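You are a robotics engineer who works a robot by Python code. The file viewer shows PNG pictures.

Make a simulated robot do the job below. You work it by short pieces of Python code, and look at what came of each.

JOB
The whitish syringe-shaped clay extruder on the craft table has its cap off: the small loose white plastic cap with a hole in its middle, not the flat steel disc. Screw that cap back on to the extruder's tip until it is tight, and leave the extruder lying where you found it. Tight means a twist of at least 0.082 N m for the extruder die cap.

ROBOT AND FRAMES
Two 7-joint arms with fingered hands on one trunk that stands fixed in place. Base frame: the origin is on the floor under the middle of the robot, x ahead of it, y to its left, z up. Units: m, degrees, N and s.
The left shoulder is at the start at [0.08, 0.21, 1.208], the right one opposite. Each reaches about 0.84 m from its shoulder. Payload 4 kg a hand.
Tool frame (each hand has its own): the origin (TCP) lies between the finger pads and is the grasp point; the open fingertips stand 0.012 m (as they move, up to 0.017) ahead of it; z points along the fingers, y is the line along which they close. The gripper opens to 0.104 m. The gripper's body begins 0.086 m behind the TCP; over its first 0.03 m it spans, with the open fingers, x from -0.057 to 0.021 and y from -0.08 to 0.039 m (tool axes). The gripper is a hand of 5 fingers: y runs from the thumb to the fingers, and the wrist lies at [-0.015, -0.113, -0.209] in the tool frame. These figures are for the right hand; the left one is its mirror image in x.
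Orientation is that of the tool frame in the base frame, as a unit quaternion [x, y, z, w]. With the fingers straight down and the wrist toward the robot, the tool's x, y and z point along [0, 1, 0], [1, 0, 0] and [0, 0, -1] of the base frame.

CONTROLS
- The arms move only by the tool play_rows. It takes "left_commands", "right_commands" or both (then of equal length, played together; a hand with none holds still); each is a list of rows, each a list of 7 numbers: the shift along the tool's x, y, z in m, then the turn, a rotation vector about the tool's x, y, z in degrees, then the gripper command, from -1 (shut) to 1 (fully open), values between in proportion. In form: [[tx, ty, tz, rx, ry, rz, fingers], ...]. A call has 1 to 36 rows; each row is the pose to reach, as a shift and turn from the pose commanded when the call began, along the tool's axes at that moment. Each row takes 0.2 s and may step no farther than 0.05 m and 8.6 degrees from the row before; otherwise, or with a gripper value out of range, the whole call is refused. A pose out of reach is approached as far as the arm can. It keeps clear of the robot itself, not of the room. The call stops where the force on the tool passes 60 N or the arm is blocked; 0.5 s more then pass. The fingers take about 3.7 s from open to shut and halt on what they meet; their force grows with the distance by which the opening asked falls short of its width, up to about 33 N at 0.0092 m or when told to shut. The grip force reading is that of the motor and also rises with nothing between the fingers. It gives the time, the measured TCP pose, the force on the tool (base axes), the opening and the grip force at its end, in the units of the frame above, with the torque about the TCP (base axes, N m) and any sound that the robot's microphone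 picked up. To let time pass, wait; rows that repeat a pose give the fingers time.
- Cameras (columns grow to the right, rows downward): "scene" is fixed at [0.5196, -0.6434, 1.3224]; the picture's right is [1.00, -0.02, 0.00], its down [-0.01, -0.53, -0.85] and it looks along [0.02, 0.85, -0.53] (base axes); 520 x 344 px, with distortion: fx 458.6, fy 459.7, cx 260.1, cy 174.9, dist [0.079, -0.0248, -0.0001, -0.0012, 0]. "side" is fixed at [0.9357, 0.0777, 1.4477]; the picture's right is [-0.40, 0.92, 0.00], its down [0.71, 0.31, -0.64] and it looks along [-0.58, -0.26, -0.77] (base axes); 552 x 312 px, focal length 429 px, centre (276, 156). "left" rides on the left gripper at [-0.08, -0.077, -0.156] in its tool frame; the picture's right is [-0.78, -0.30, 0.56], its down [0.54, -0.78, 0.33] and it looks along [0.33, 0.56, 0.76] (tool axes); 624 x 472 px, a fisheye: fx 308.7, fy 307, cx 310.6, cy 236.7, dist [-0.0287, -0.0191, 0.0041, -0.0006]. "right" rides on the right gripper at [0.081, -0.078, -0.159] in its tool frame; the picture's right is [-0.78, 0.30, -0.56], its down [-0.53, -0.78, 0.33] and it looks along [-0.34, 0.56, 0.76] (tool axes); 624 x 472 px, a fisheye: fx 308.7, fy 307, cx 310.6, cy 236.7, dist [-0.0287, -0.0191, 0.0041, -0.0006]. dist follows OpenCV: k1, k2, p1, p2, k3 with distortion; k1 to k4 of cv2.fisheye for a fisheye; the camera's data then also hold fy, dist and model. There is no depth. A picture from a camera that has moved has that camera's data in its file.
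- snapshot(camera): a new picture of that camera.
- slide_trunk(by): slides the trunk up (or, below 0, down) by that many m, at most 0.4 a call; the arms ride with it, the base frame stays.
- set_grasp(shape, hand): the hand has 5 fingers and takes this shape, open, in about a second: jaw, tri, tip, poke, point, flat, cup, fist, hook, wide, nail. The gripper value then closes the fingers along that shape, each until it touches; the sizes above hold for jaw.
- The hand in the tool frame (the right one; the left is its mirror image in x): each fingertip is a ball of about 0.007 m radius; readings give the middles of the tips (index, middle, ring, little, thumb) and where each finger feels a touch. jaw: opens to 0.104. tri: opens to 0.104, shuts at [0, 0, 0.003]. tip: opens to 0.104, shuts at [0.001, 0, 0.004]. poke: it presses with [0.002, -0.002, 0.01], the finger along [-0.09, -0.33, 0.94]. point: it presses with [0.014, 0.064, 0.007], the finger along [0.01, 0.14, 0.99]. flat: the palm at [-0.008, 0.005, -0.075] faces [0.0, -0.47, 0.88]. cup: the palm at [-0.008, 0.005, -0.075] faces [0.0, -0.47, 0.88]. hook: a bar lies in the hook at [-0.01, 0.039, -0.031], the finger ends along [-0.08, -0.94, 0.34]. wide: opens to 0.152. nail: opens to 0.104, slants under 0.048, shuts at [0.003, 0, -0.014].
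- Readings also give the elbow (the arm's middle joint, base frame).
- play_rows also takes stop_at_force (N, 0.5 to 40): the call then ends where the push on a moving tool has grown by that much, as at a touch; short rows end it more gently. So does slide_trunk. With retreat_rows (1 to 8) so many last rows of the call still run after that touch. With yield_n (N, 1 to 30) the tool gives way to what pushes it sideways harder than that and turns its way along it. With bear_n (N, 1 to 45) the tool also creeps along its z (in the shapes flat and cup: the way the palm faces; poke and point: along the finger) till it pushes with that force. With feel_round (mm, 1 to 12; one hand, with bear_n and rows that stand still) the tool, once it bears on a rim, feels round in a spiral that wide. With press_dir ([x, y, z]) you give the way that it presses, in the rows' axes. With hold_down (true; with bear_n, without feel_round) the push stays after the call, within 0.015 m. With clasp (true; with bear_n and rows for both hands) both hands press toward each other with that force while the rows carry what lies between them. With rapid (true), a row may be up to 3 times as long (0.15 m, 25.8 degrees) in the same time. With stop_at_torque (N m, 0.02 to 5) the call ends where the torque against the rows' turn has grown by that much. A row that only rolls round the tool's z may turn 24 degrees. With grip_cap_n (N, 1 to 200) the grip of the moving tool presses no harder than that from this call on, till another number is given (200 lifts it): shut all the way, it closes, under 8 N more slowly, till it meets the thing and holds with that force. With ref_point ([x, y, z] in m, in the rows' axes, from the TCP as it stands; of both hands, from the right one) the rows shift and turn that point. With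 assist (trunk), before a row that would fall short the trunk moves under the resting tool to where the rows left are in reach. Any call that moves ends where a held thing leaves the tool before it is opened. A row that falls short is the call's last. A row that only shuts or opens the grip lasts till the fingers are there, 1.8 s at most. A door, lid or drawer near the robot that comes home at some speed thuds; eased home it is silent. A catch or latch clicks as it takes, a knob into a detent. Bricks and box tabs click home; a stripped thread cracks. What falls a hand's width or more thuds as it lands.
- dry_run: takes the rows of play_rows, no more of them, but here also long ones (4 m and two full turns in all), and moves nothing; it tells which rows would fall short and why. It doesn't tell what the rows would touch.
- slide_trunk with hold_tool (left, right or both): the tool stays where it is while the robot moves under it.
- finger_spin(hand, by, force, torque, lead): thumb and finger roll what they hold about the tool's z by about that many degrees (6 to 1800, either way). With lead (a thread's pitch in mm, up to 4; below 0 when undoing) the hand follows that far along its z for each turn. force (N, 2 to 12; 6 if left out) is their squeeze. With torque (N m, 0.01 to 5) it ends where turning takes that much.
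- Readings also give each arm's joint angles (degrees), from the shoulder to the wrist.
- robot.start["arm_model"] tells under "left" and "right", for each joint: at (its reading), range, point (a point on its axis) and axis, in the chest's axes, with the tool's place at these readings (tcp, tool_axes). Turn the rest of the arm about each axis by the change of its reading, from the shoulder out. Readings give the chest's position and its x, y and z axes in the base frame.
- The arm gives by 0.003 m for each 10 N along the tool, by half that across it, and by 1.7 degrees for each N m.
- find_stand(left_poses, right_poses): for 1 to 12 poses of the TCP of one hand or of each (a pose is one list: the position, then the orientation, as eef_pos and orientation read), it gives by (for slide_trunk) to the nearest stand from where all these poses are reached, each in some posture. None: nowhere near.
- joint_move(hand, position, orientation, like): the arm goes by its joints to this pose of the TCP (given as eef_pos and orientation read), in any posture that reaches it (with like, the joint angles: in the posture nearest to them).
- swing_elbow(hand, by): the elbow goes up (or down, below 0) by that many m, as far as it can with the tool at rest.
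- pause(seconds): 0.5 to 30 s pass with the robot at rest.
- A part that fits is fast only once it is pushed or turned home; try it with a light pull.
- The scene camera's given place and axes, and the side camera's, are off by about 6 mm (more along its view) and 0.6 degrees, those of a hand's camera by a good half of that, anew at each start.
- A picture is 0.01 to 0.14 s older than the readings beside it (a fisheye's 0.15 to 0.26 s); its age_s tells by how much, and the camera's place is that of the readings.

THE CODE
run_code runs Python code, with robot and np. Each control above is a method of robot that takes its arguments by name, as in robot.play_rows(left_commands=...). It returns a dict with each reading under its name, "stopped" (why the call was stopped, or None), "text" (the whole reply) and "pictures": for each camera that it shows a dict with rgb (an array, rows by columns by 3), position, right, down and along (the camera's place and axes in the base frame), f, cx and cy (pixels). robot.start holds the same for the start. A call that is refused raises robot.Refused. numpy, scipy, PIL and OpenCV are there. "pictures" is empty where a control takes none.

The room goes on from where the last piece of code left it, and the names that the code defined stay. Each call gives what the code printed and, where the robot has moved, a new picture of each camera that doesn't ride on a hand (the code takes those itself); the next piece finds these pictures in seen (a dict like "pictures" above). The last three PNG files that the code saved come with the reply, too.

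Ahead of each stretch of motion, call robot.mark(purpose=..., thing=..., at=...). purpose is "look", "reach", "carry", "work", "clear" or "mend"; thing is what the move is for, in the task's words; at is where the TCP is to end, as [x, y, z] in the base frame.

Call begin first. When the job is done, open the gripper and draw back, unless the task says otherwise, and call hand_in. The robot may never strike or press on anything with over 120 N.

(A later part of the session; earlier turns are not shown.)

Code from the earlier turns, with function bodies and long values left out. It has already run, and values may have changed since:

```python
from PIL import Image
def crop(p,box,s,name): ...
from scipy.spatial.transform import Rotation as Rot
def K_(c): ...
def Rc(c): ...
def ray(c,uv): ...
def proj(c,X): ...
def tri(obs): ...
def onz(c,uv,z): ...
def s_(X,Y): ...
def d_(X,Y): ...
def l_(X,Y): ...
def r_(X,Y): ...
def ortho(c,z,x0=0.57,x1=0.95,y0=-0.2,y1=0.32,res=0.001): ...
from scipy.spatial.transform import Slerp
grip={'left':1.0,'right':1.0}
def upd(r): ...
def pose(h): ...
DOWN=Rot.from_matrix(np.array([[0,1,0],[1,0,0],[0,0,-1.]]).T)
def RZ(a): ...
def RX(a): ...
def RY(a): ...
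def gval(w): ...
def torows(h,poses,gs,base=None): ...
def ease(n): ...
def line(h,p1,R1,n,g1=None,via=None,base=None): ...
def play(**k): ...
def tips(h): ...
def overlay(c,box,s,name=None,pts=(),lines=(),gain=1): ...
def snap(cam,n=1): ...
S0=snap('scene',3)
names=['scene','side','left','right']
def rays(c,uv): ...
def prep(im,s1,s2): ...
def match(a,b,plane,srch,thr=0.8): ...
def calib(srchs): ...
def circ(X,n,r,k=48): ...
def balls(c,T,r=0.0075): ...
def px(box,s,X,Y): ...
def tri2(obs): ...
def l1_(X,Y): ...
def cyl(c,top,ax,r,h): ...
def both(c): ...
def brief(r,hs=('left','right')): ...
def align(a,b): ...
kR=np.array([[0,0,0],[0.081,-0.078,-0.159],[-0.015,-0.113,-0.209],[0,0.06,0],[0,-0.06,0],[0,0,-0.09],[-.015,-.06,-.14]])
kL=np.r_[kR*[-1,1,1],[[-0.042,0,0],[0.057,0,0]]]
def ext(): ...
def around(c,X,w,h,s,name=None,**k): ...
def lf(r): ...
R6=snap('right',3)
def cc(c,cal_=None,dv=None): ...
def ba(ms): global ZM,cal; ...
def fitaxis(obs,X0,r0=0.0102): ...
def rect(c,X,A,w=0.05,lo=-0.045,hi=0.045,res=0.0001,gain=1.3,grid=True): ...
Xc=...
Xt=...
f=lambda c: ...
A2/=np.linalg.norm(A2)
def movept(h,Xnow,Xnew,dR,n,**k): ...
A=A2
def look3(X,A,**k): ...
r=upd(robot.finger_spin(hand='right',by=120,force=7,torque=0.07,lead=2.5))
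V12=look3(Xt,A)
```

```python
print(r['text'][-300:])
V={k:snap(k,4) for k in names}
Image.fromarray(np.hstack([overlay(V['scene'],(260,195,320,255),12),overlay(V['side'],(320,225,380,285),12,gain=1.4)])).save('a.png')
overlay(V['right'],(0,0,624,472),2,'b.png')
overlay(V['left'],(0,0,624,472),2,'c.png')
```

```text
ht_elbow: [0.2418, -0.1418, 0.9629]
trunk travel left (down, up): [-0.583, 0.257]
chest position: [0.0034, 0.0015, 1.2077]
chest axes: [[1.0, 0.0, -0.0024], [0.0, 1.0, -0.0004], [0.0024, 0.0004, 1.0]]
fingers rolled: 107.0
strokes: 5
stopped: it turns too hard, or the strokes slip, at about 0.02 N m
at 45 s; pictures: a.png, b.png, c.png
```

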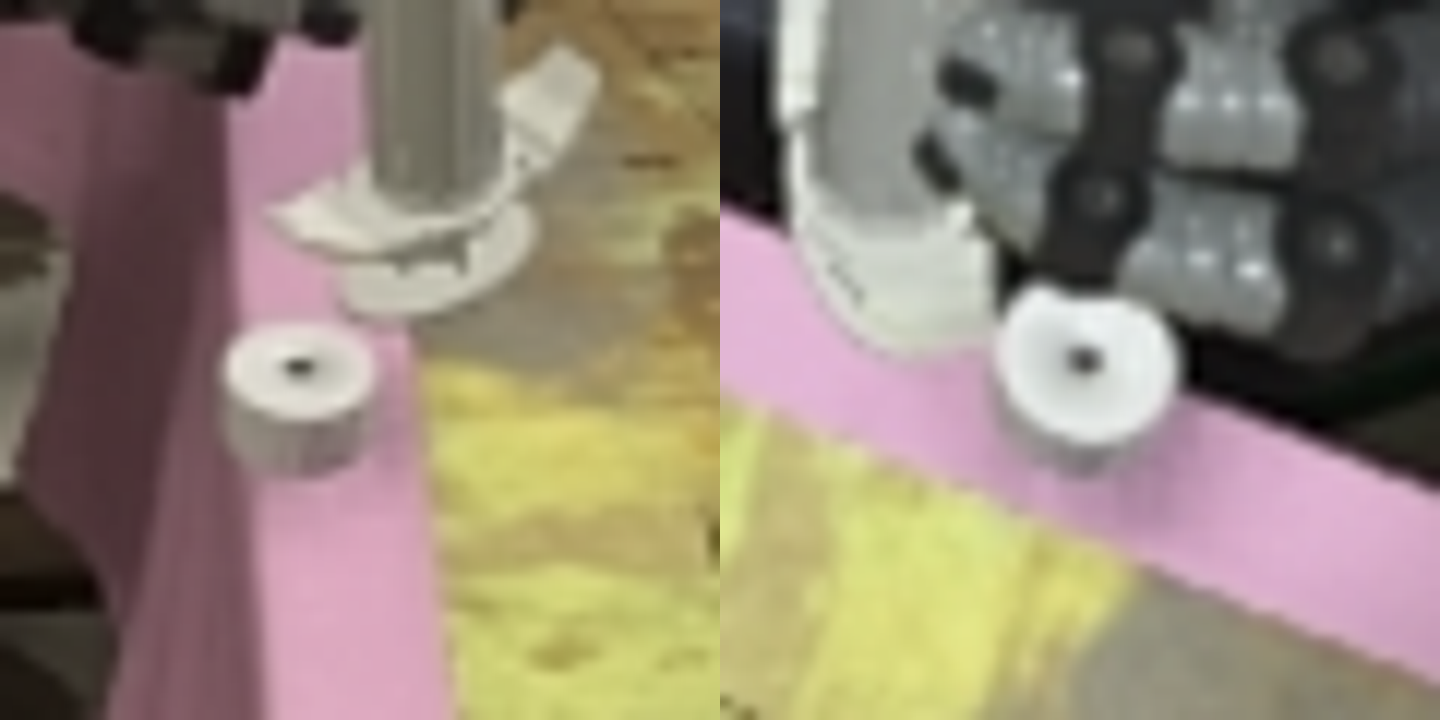

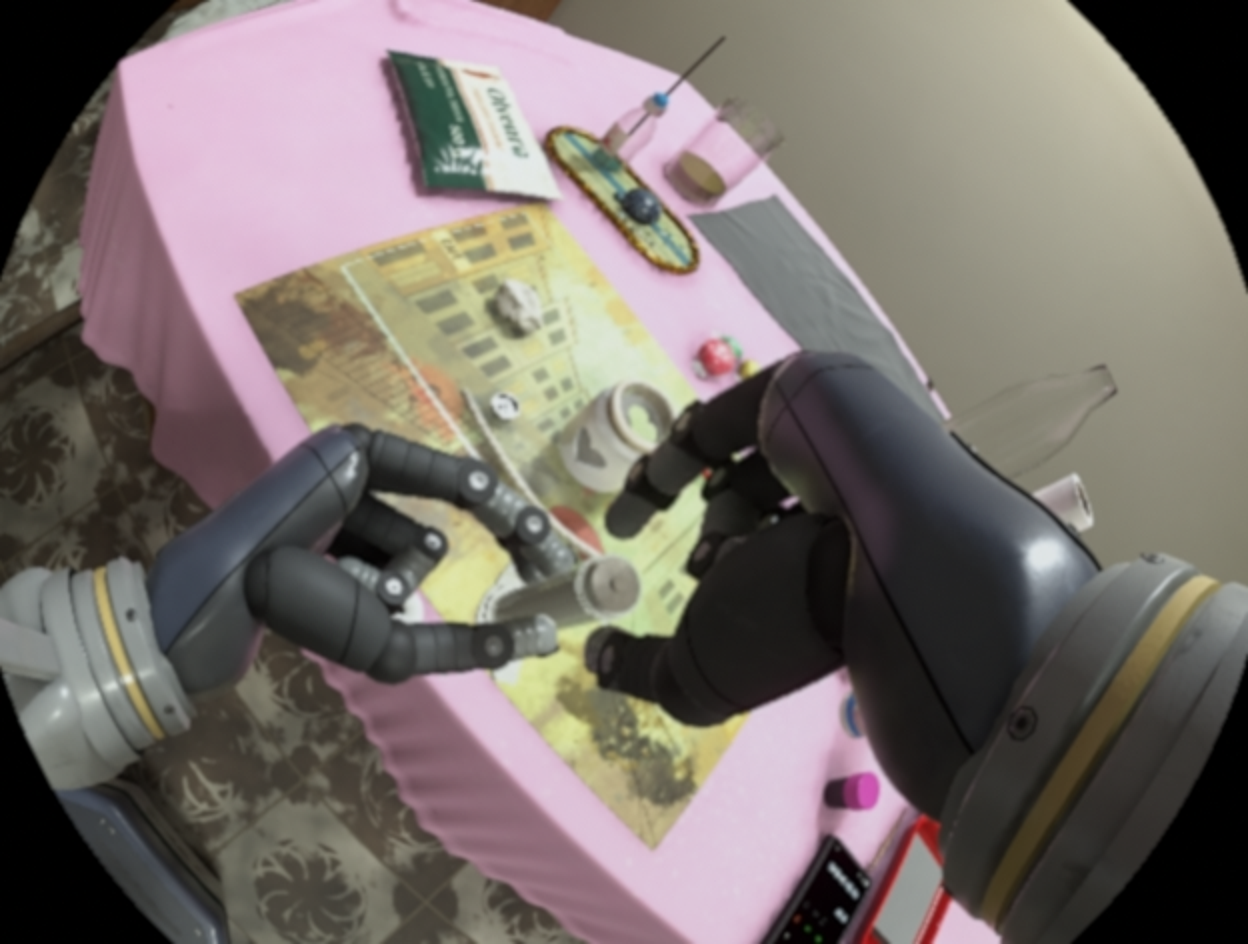

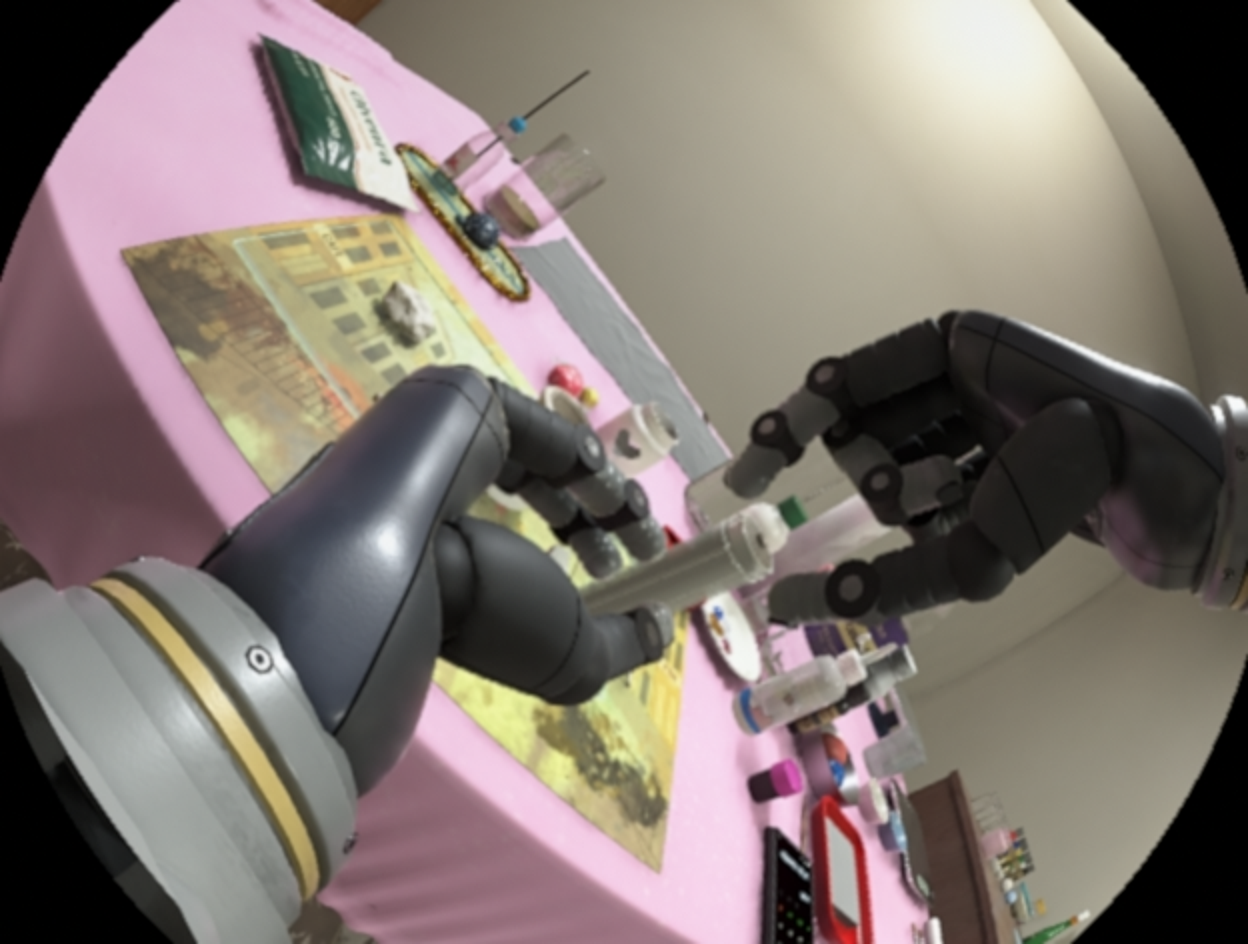

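```python
CAP2,e=tri2([(V['scene'],px((260,195),12,298,367)),(V['side'],px((320,225),12,1085-720,360))]);print(CAP2,e)
print('edge',onz(cc(V['scene']),px((260,195),12,255,520),0.761),onz(cc(V['side']),px((320,225),12,1250-720,420),0.761))
print('jar top',tri2([(S0,px((270,90),4,430,445)),(R6,px((0,0),2,440,68)),(V['right'],px((0,0),2,643,415))]))
for k,u in dict(tube1=(272,447),tube2=(365,645),die=(314,475),lump=(405,400),bag=(480,300)).items(): print(k,onz(cc(S0),px((270,90),4,*u),0.77))
```

```text
[0.5765 0.0657 0.7737] [0.0, 0.0]
edge [0.5684 0.0425 0.761 ] [0.569 0.09  0.761]
jar top (array([0.7532, 0.0725, 0.8229]), [0.0009, 0.001, 0.0007])
tube1 [0.6942 0.1498 0.77  ]
tube2 [ 0.7115 -0.0079  0.77  ]
die [0.7118 0.1241 0.77  ]
lump [0.7738 0.1931 0.77  ]
bag [0.8418 0.3001 0.77  ]
at 45 s; pictures: none, as the robot has not moved
```

```python
robot.mark(purpose='mend',thing='clay extruder (make room to pick up the fallen cap)',at=[0.60,0.185,0.855])
r=play(left_commands=line('left',[0.60,0.185,0.855],None,12,via=[0.589,0.041,0.843]),stop_at_force=None) if False else play(left_commands=line('left',[0.60,0.185,0.855],None,12,via=[0.589,0.041,0.843]))
brief(r,['left'])
robot.mark(purpose='mend',thing='extruder die cap',at=[0.577,0.0657,0.772])
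upd(robot.set_grasp(shape='tri',hand='right')); grip['right']=1.0
RC=RZ(35)*DOWN
r=play(right_commands=line('right',[0.577,0.0657,0.802],RC,15,gval(0.044),via=[0.58,0.05,0.87])); brief(r,['right'])
snap('right'); V={k:snap(k,3) for k in names}
TR=tips('right')[[0,1,4]]
overlay(cc(V['right']),(220,210,380,380),6,'a.png',[TR],lines=cyl(cc(V['right']),CAP2,[0,0,1],0.0126,0.013),gain=1.2)
overlay(cc(V['scene']),(245,180,335,255),12,'b.png',[TR],gain=1.4)
```

```text
t 48.9 stopped None
   left_eef_pos: [0.6, 0.1848, 0.8539]
   left_orientation: [0.285, 0.642, -0.314, 0.639]
   left_ft_force: [-1.0, -0.1, -0.2]
   left_torque: [-0.02, 0.0, -0.01]
   left_gripper_width: 0.0133
   left_grasp_force: 14.2
   left_fingertips: [[-0.0073, 0.0093, 0.0031], [0.0097, 0.011, 0.003], [0.0253, -0.0048, -0.0664], [0.0366, -0.0067, -0.071], [-0.0001, -0.0185, 0.0027]]
   left_touch: [[-0.008, 0.0056, 0.0059], [0.0098, 0.0077, 0.0053], -, -, [-0.0006, -0.0135, 0.005]]
   left_joint angles: [63.0, 10.1, -62.8, 68.2, -37.3, 23.1, 136.4]
   left joints allow a turn about the tool's z of: [70.0, -60.0]
t 53.5 stopped None
   right_eef_pos: [0.5772, 0.0657, 0.8017]
   right_orientation: [0.462, 0.887, 0.001, 0.002]
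   right_ft_force: [-0.6, 0.0, -0.2]
   right_torque: [-0.03, 0.04, -0.02]
   right_gripper_width: 0.0442
   right_grasp_force: 0.1
   right_fingertips: [[0.0087, 0.0287, 0.0044], [-0.0091, 0.0287, 0.0035], [-0.0254, -0.0074, -0.0549], [-0.0367, -0.0083, -0.0616], [0.0002, -0.0288, 0.0029]]
   right_joint angles: [-24.1, 35.9, -2.7, 61.7, 7.5, -60.6, -9.7]
   right joints allow a turn about the tool's z of: [90.0, -70.0]
at 53 s; pictures: scene, side, a.png, b.png
```

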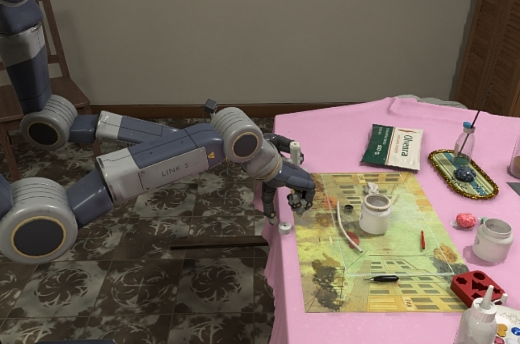

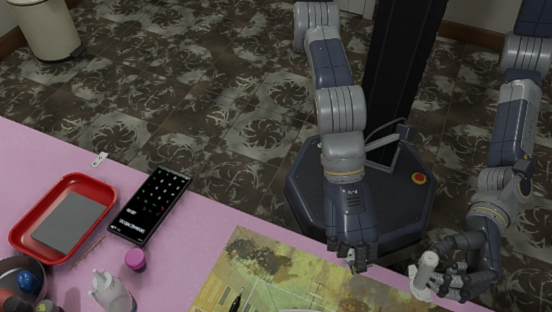

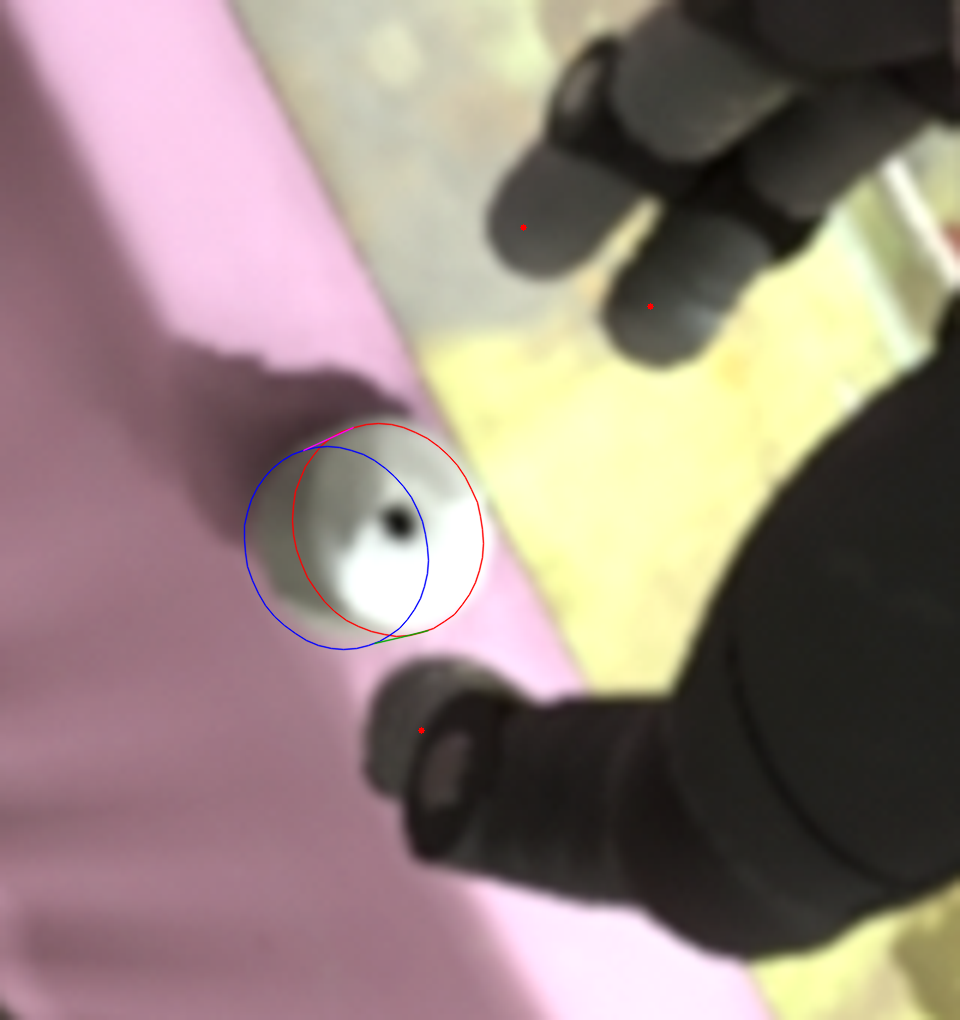

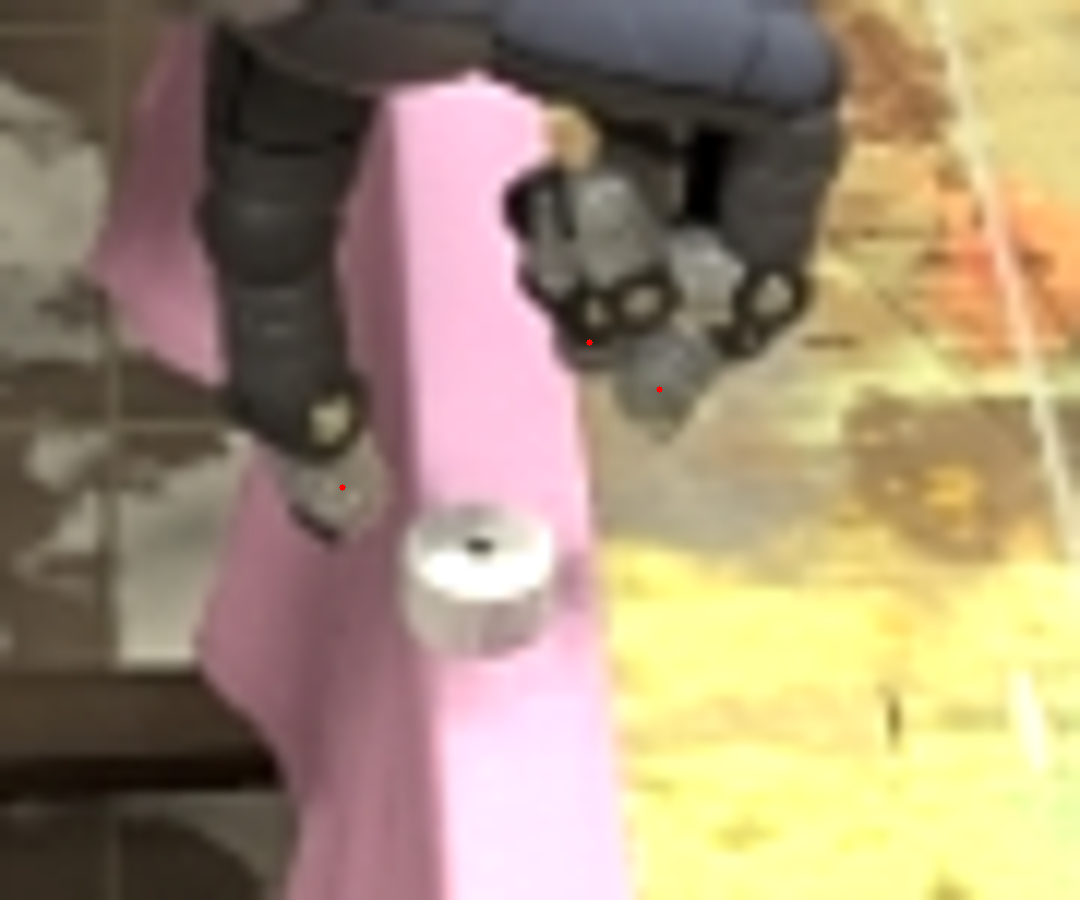

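```python
CAP2=np.array([0.5770,0.0657,0.7742])
r=play(right_commands=line('right',[0.5768,0.0657,0.7728],RC,6),stop_at_force=3); brief(r,['right'])
snap('right'); V={k:snap(k,3) for k in ('right','scene')}
TR=tips('right')[[0,1,4]]
overlay(cc(V['right']),(240,220,380,370),7,'a.png',[TR],lines=cyl(cc(V['right']),CAP2,[0,0,1],0.0126,0.013),gain=1.2)
overlay(cc(V['scene']),(245,180,335,255),12,'b.png',[TR],gain=1.4)
```

```text
t 55.2 stopped None
   right_eef_pos: [0.5767, 0.0654, 0.7728]
   right_orientation: [0.462, 0.887, 0.001, 0.001]
   right_ft_force: [-0.3, 0.8, -0.2]
   right_torque: [-0.01, 0.03, -0.02]
   right_gripper_width: 0.0442
   right_grasp_force: 0.1
   right_fingertips: [[0.0087, 0.0287, 0.0044], [-0.0091, 0.0287, 0.0035], [-0.0254, -0.0074, -0.0549], [-0.0367, -0.0076, -0.0613], [-0.0004, -0.0299, 0.0031]]
   right_joint angles: [-24.2, 35.1, -2.8, 57.6, 7.7, -55.8, -10.1]
   right joints allow a turn about the tool's z of: [90.0, -60.0]
at 55 s; pictures: scene, side, a.png, b.png
```

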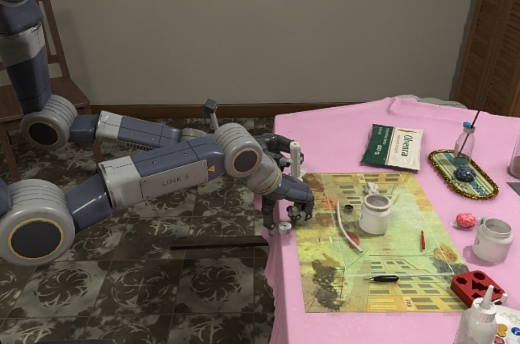

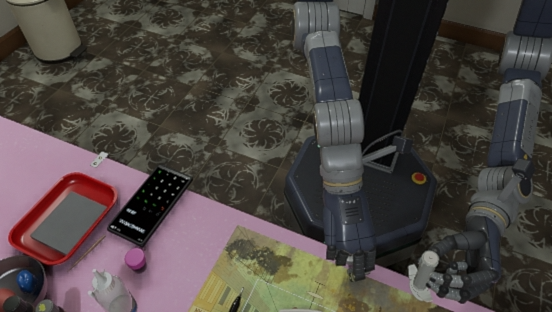

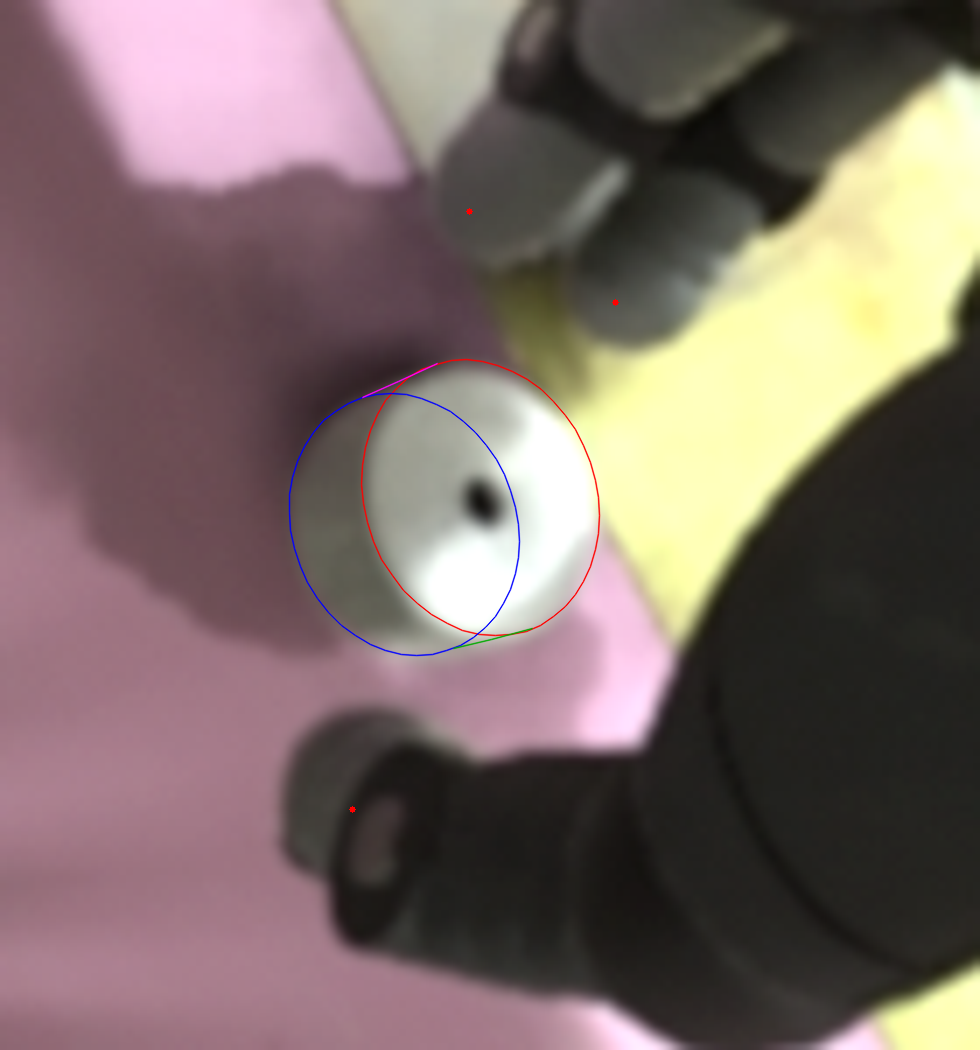

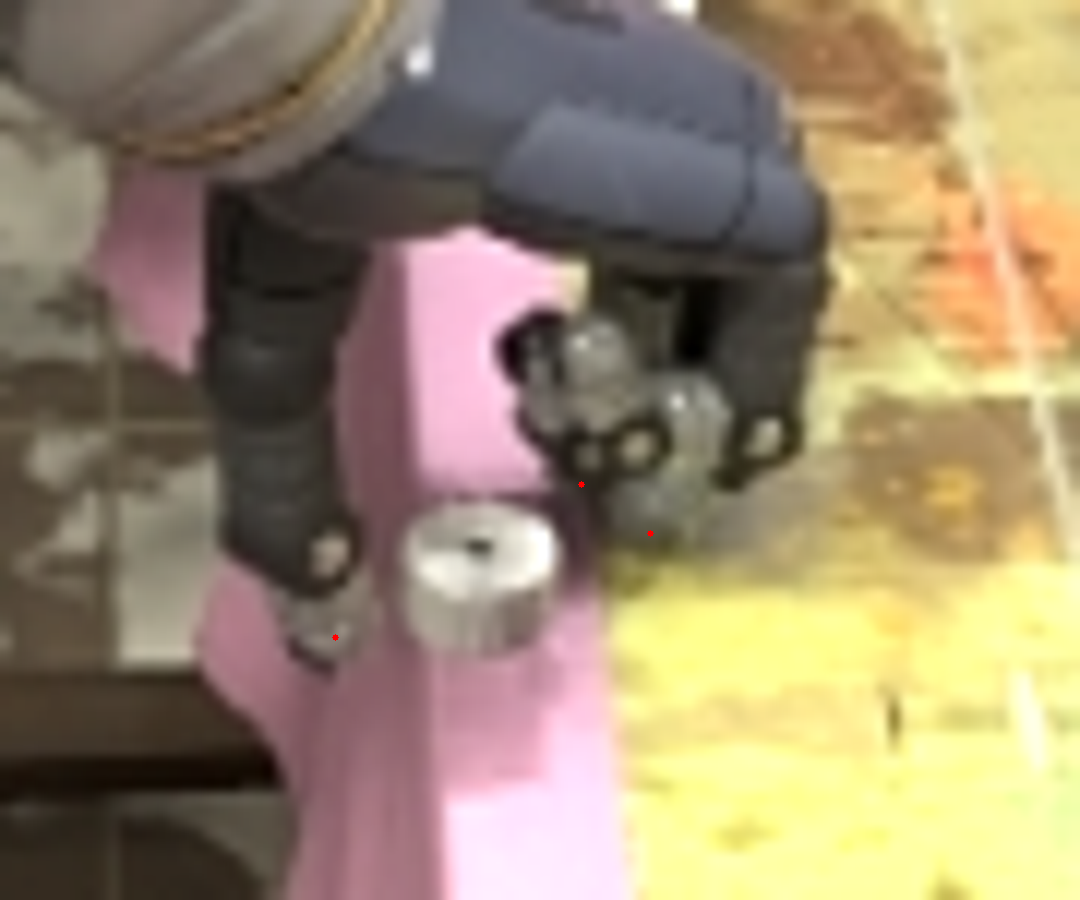

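```python
r=play(right_commands=[[0,0,0,0,0,0,-1]]*3,grip_cap_n=10); brief(r,['right'])
snap('right'); V={k:snap(k,3) for k in names}; V13=V
TR=tips('right')[[0,1,4]]
overlay(cc(V['right']),(240,220,380,370),7,'a.png',[TR],lines=cyl(cc(V['right']),CAP2,[0,0,1],0.0126,0.013),gain=1.2)
overlay(cc(V['scene']),(245,130,335,255),8,'b.png',[TR],gain=1.4)
Image.fromarray(np.hstack([overlay(V12['left'],(290,220,410,340),6),overlay(V['left'],(290,220,410,340),6)])).save('c.png')
```

```text
t 57.6 stopped None
   right_eef_pos: [0.5768, 0.0654, 0.773]
   right_orientation: [0.462, 0.887, 0.001, 0.001]
   right_ft_force: [-0.2, 0.7, 0.5]
   right_mean force: [0.22, -0.14, 0.15]
   right_torque: [-0.01, -0.02, 0.01]
   right_gripper_width: 0.0177
   right_grasp_force: 9.7
   right_fingertips: [[0.0094, 0.0139, 0.0044], [-0.0094, 0.0131, 0.0042], [-0.0235, -0.0072, -0.0639], [-0.0366, -0.0073, -0.0696], [0.0003, -0.0196, 0.0025]]
   right_touch: [[0.0071, 0.0087, 0.0054], [-0.0057, 0.0097, 0.0039], -, -, [-0.0003, -0.0139, 0.003]]
   right_joint angles: [-24.2, 35.1, -2.8, 57.7, 7.7, -55.8, -10.1]
   right joints allow a turn about the tool's z of: [90.0, -60.0]
at 58 s; pictures: scene, side, a.png, b.png, c.png
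```

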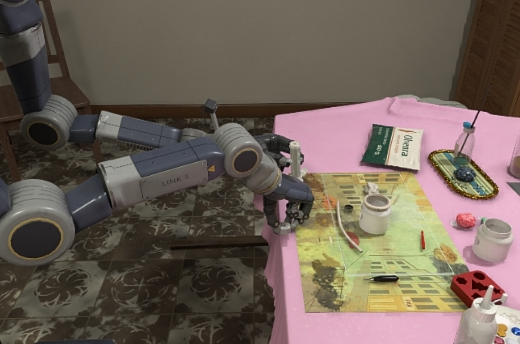

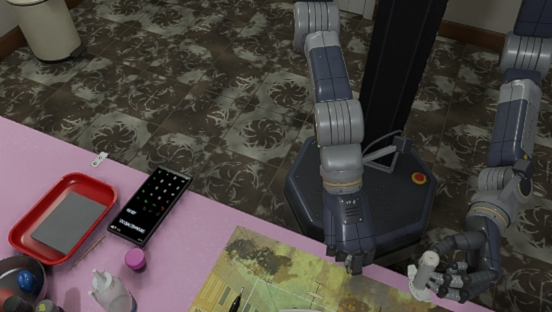

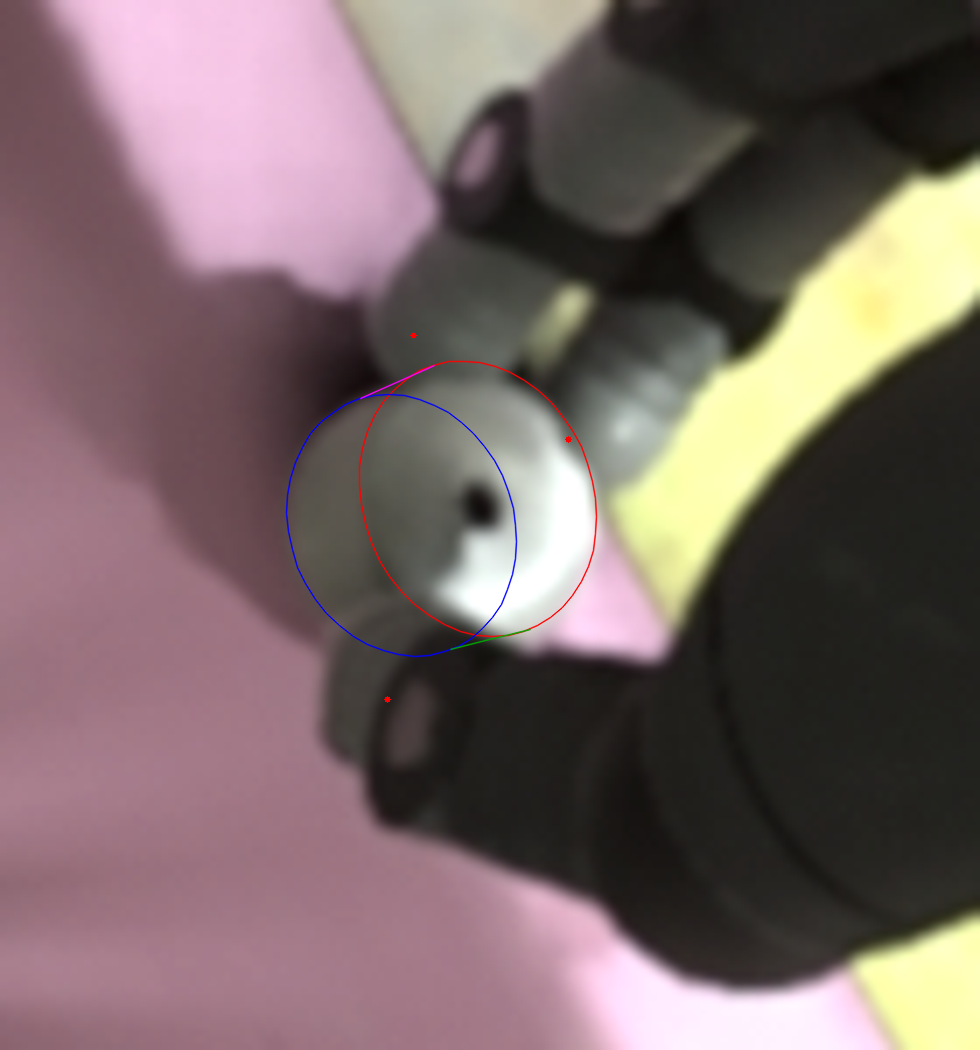

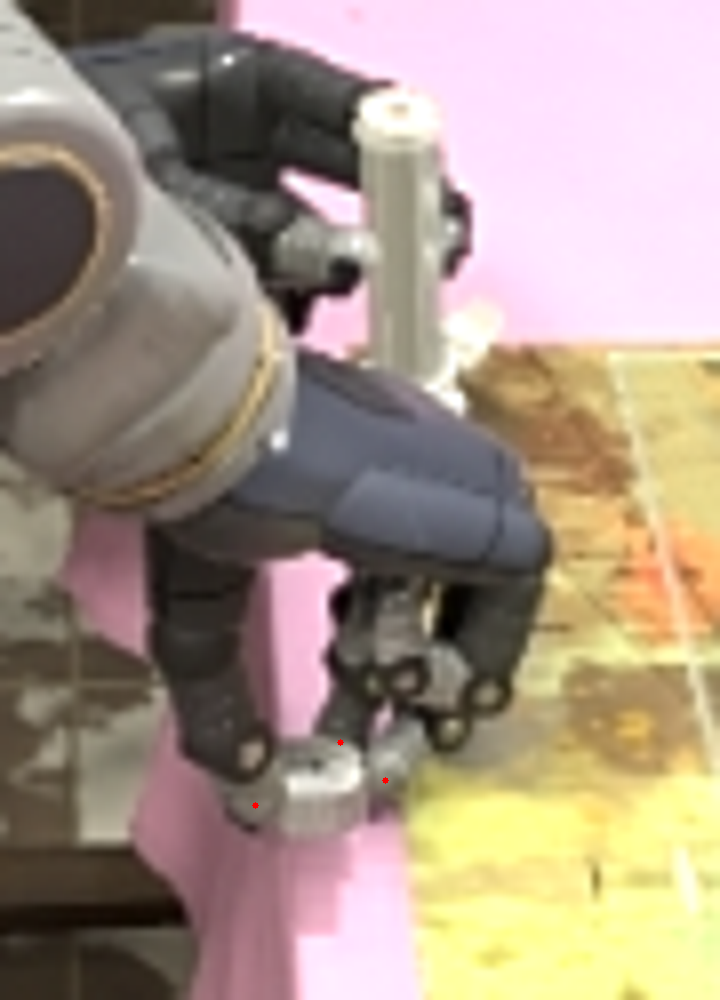

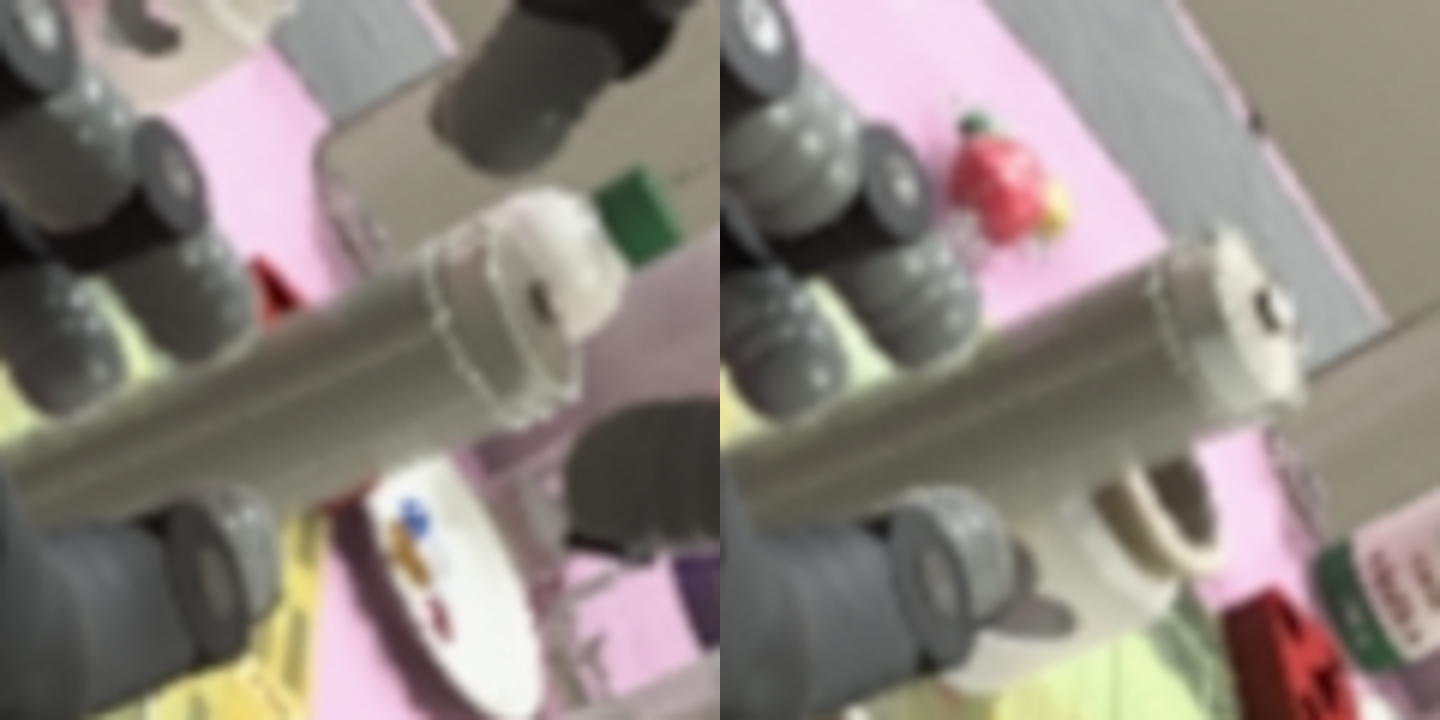

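```python
pl,Ql=V12['left']['poses']['left']
tipT=Ql.inv().apply(np.array([0.5892,0.0300,0.9140])-pl); axt=Ql.inv().apply([-0.066,-0.055,1]); axt/=np.linalg.norm(axt); print(tipT,axt)
XW=np.array([0.625,-0.035,0.897])
p0,Q0=pose('left'); QL=align(Q0.apply(axt),[0,0,1])*Q0; pL=XW-QL.apply(tipT); n=24
sl=Slerp([0,1],Rot.concatenate([Q0,QL])); s=np.r_[np.zeros(4),np.clip(ease(n-4),0,1)]
PL=[(p0+(pL-p0)*a,sl(a)) for a in s]
p0,Q0=pose('right'); P3=XW+[0,0,0.028]; P1=p0+[0,0,0.12]; P2=P3+[0,0,0.06]; RW=RZ(105)*DOWN
s=np.clip(ease(n),0,1); sl=Slerp([0,1],Rot.concatenate([Q0,RW])); sr=np.r_[np.zeros(2),np.clip(ease(n-2),0,1)]
PR=[((1-a)**3*p0+3*a*(1-a)**2*P1+3*a*a*(1-a)*P2+a**3*P3,sl(b)) for a,b in zip(s,sr)]
print([(round(float(np.linalg.norm((b[0]-a[0]-a[1].apply(tipT))[:2])),3),round(float((b[0]-a[0]-a[1].apply(tipT))[2]-0.013),3)) for a,b in zip(PL,PR)])
print([round(float(np.linalg.norm((a[0]+a[1].apply(kL[[1,2,5,6]]))[:,None]-(b[0]+b[1].apply(kR))[None],axis=2).min()),3) for a,b in zip(PL,PR)])
rowsL=torows('left',PL,[-1]*n); rowsR=torows('right',PR,[-1]*n)
print(robot.dry_run(left_commands=rowsL,right_commands=rowsR)['text'][:200])
ps=[PR[8],PR[16],PR[-1]]+[(XW+[0,0,0.01],RZ(y)*DOWN) for y in range(105,-91,-15)]
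print(robot.dry_run(right_commands=torows('right',ps,[-1]*len(ps)))['text'])
```

```text
[-0.0424 -0.008   0.0096] [-0.9924 -0.1225  0.0142]
[(0.111, -0.13), (0.112, -0.122), (0.112, -0.112), (0.114, -0.101), (0.112, -0.088), (0.109, -0.075), (0.105, -0.06), (0.102, -0.046), (0.098, -0.031), (0.093, -0.017), (0.088, -0.005), (0.083, 0.007), (0.077, 0.016), (0.071, 0.024), (0.064, 0.029), (0.057, 0.032), (0.049, 0.034), (0.041, 0.033), (0.033, 0.032), (0.025, 0.029), (0.017, 0.025), (0.01, 0.022), (0.004, 0.018), (0.0, 0.015)]
[0.175, 0.176, 0.18, 0.181, 0.174, 0.168, 0.162, 0.157, 0.152, 0.149, 0.147, 0.146, 0.144, 0.142, 0.14, 0.136, 0.131, 0.125, 0.118, 0.111, 0.104, 0.098, 0.092, 0.088]
every row is in reach
left fingertips at the last pose, as now bent (base frame): [[0.632, -0.023, 0.861], [0.634, -0.022, 0.843], [0.574, 0.018, 0.828], [0.569, 0.02, 0.817], [0.61, -0.04, 0.857]]
ri
right hand would fall short: row 17 (row 17: joint 4 at its end (1 is at the shoulder); short by 0.002 m and 5.0 degrees; no clear posture reaches the last pose from here; it does with the tool turned by [11.0, -11.0, 0.0] degrees about the base axes; with assist the robot looks for a place from which the rows are in reach)
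right fingertips at the last pose, as now bent (base frame): [[0.635, -0.049, 0.903], [0.617, -0.048, 0.903], [0.602, -0.029, 0.97], [0.59, -0.029, 0.976], [0.626, -0.016, 0.904]]
at 58 s; pictures: scene, side
```

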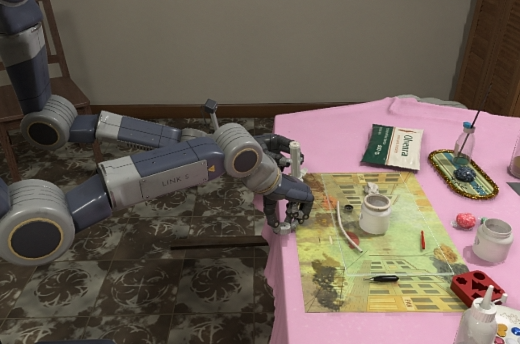

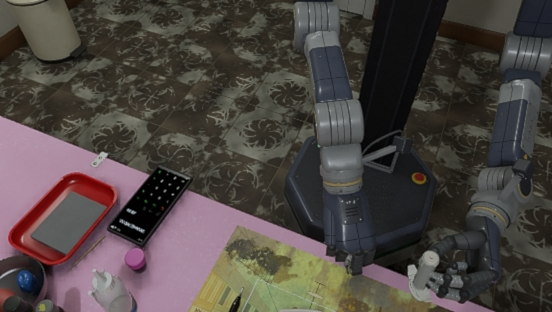

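```python
robot.mark(purpose='carry',thing='extruder die cap',at=(XW+[0,0,0.01]).tolist())
r=play(left_commands=rowsL,right_commands=rowsR); brief(r)
Xt=XW.copy(); A=np.array([0,0,1.])
V14=look3(Xt,A); V14['side']=snap('side',4)
V=V14
Image.fromarray(np.hstack([rect(V[k],Xt,A,w=0.07,lo=-0.11,hi=0.04,res=0.00016)[0] for k in('left','scene','right','side')])).save('c.png')
print([rect(V[k],Xt,A)[1] for k in('left','scene','right','side')])
```

```text
t 63.2 stopped None
   left_eef_pos: [0.6222, -0.0269, 0.8544]
   left_orientation: [0.254, 0.655, -0.338, 0.626]
   left_ft_force: [0.0, 0.2, -0.1]
   left_torque: [-0.01, -0.01, -0.01]
   left_gripper_width: 0.0127
   left_grasp_force: 14.1
   left_fingertips: [[-0.0096, 0.0092, 0.0029], [0.0091, 0.0131, 0.0039], [0.0253, -0.0048, -0.0664], [0.0366, -0.0067, -0.071], [-0.0008, -0.018, 0.0029]]
   left_touch: [[-0.0091, 0.0051, 0.005], [0.0097, 0.008, 0.0051], -, -, [-0.0019, -0.0131, 0.0053]]
   left_joint angles: [-21.6, 14.7, -5.6, 60.0, 51.4, 17.9, 48.4]
   right_eef_pos: [0.6273, -0.0352, 0.9247]
   right_orientation: [-0.129, 0.992, 0.003, -0.002]
   right_ft_force: [0.6, 0.2, 0.1]
   right_torque: [-0.01, 0.03, 0.04]
   right_gripper_width: 0.0172
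   right_grasp_force: 9.7
   right_fingertips: [[0.0079, 0.0138, 0.0035], [-0.0094, 0.0131, 0.0042], [-0.0248, -0.0041, -0.0663], [-0.0367, -0.0046, -0.0708], [0.0003, -0.0196, 0.0025]]
   right_touch: [[0.0056, 0.0096, 0.0052], [-0.0064, 0.0088, 0.0043], -, -, [0.0002, -0.0138, 0.0026]]
   right_joint angles: [-6.4, 80.1, -3.9, 5.8, 40.8, -91.7, -98.9]
   left joints allow a turn about the tool's z of: [60.0, 0.0]
   right joints allow a turn about the tool's z of: [190.0, 0.0]
[array([-0.4632, -0.8862,  0.    ]), array([ 0.9868, -0.1617,  0.    ]), array([ 0.8795, -0.4759,  0.    ]), array([-0.3537,  0.9354,  0.    ])]
at 63 s; pictures: scene, side, a.png, b.png, c.png
```

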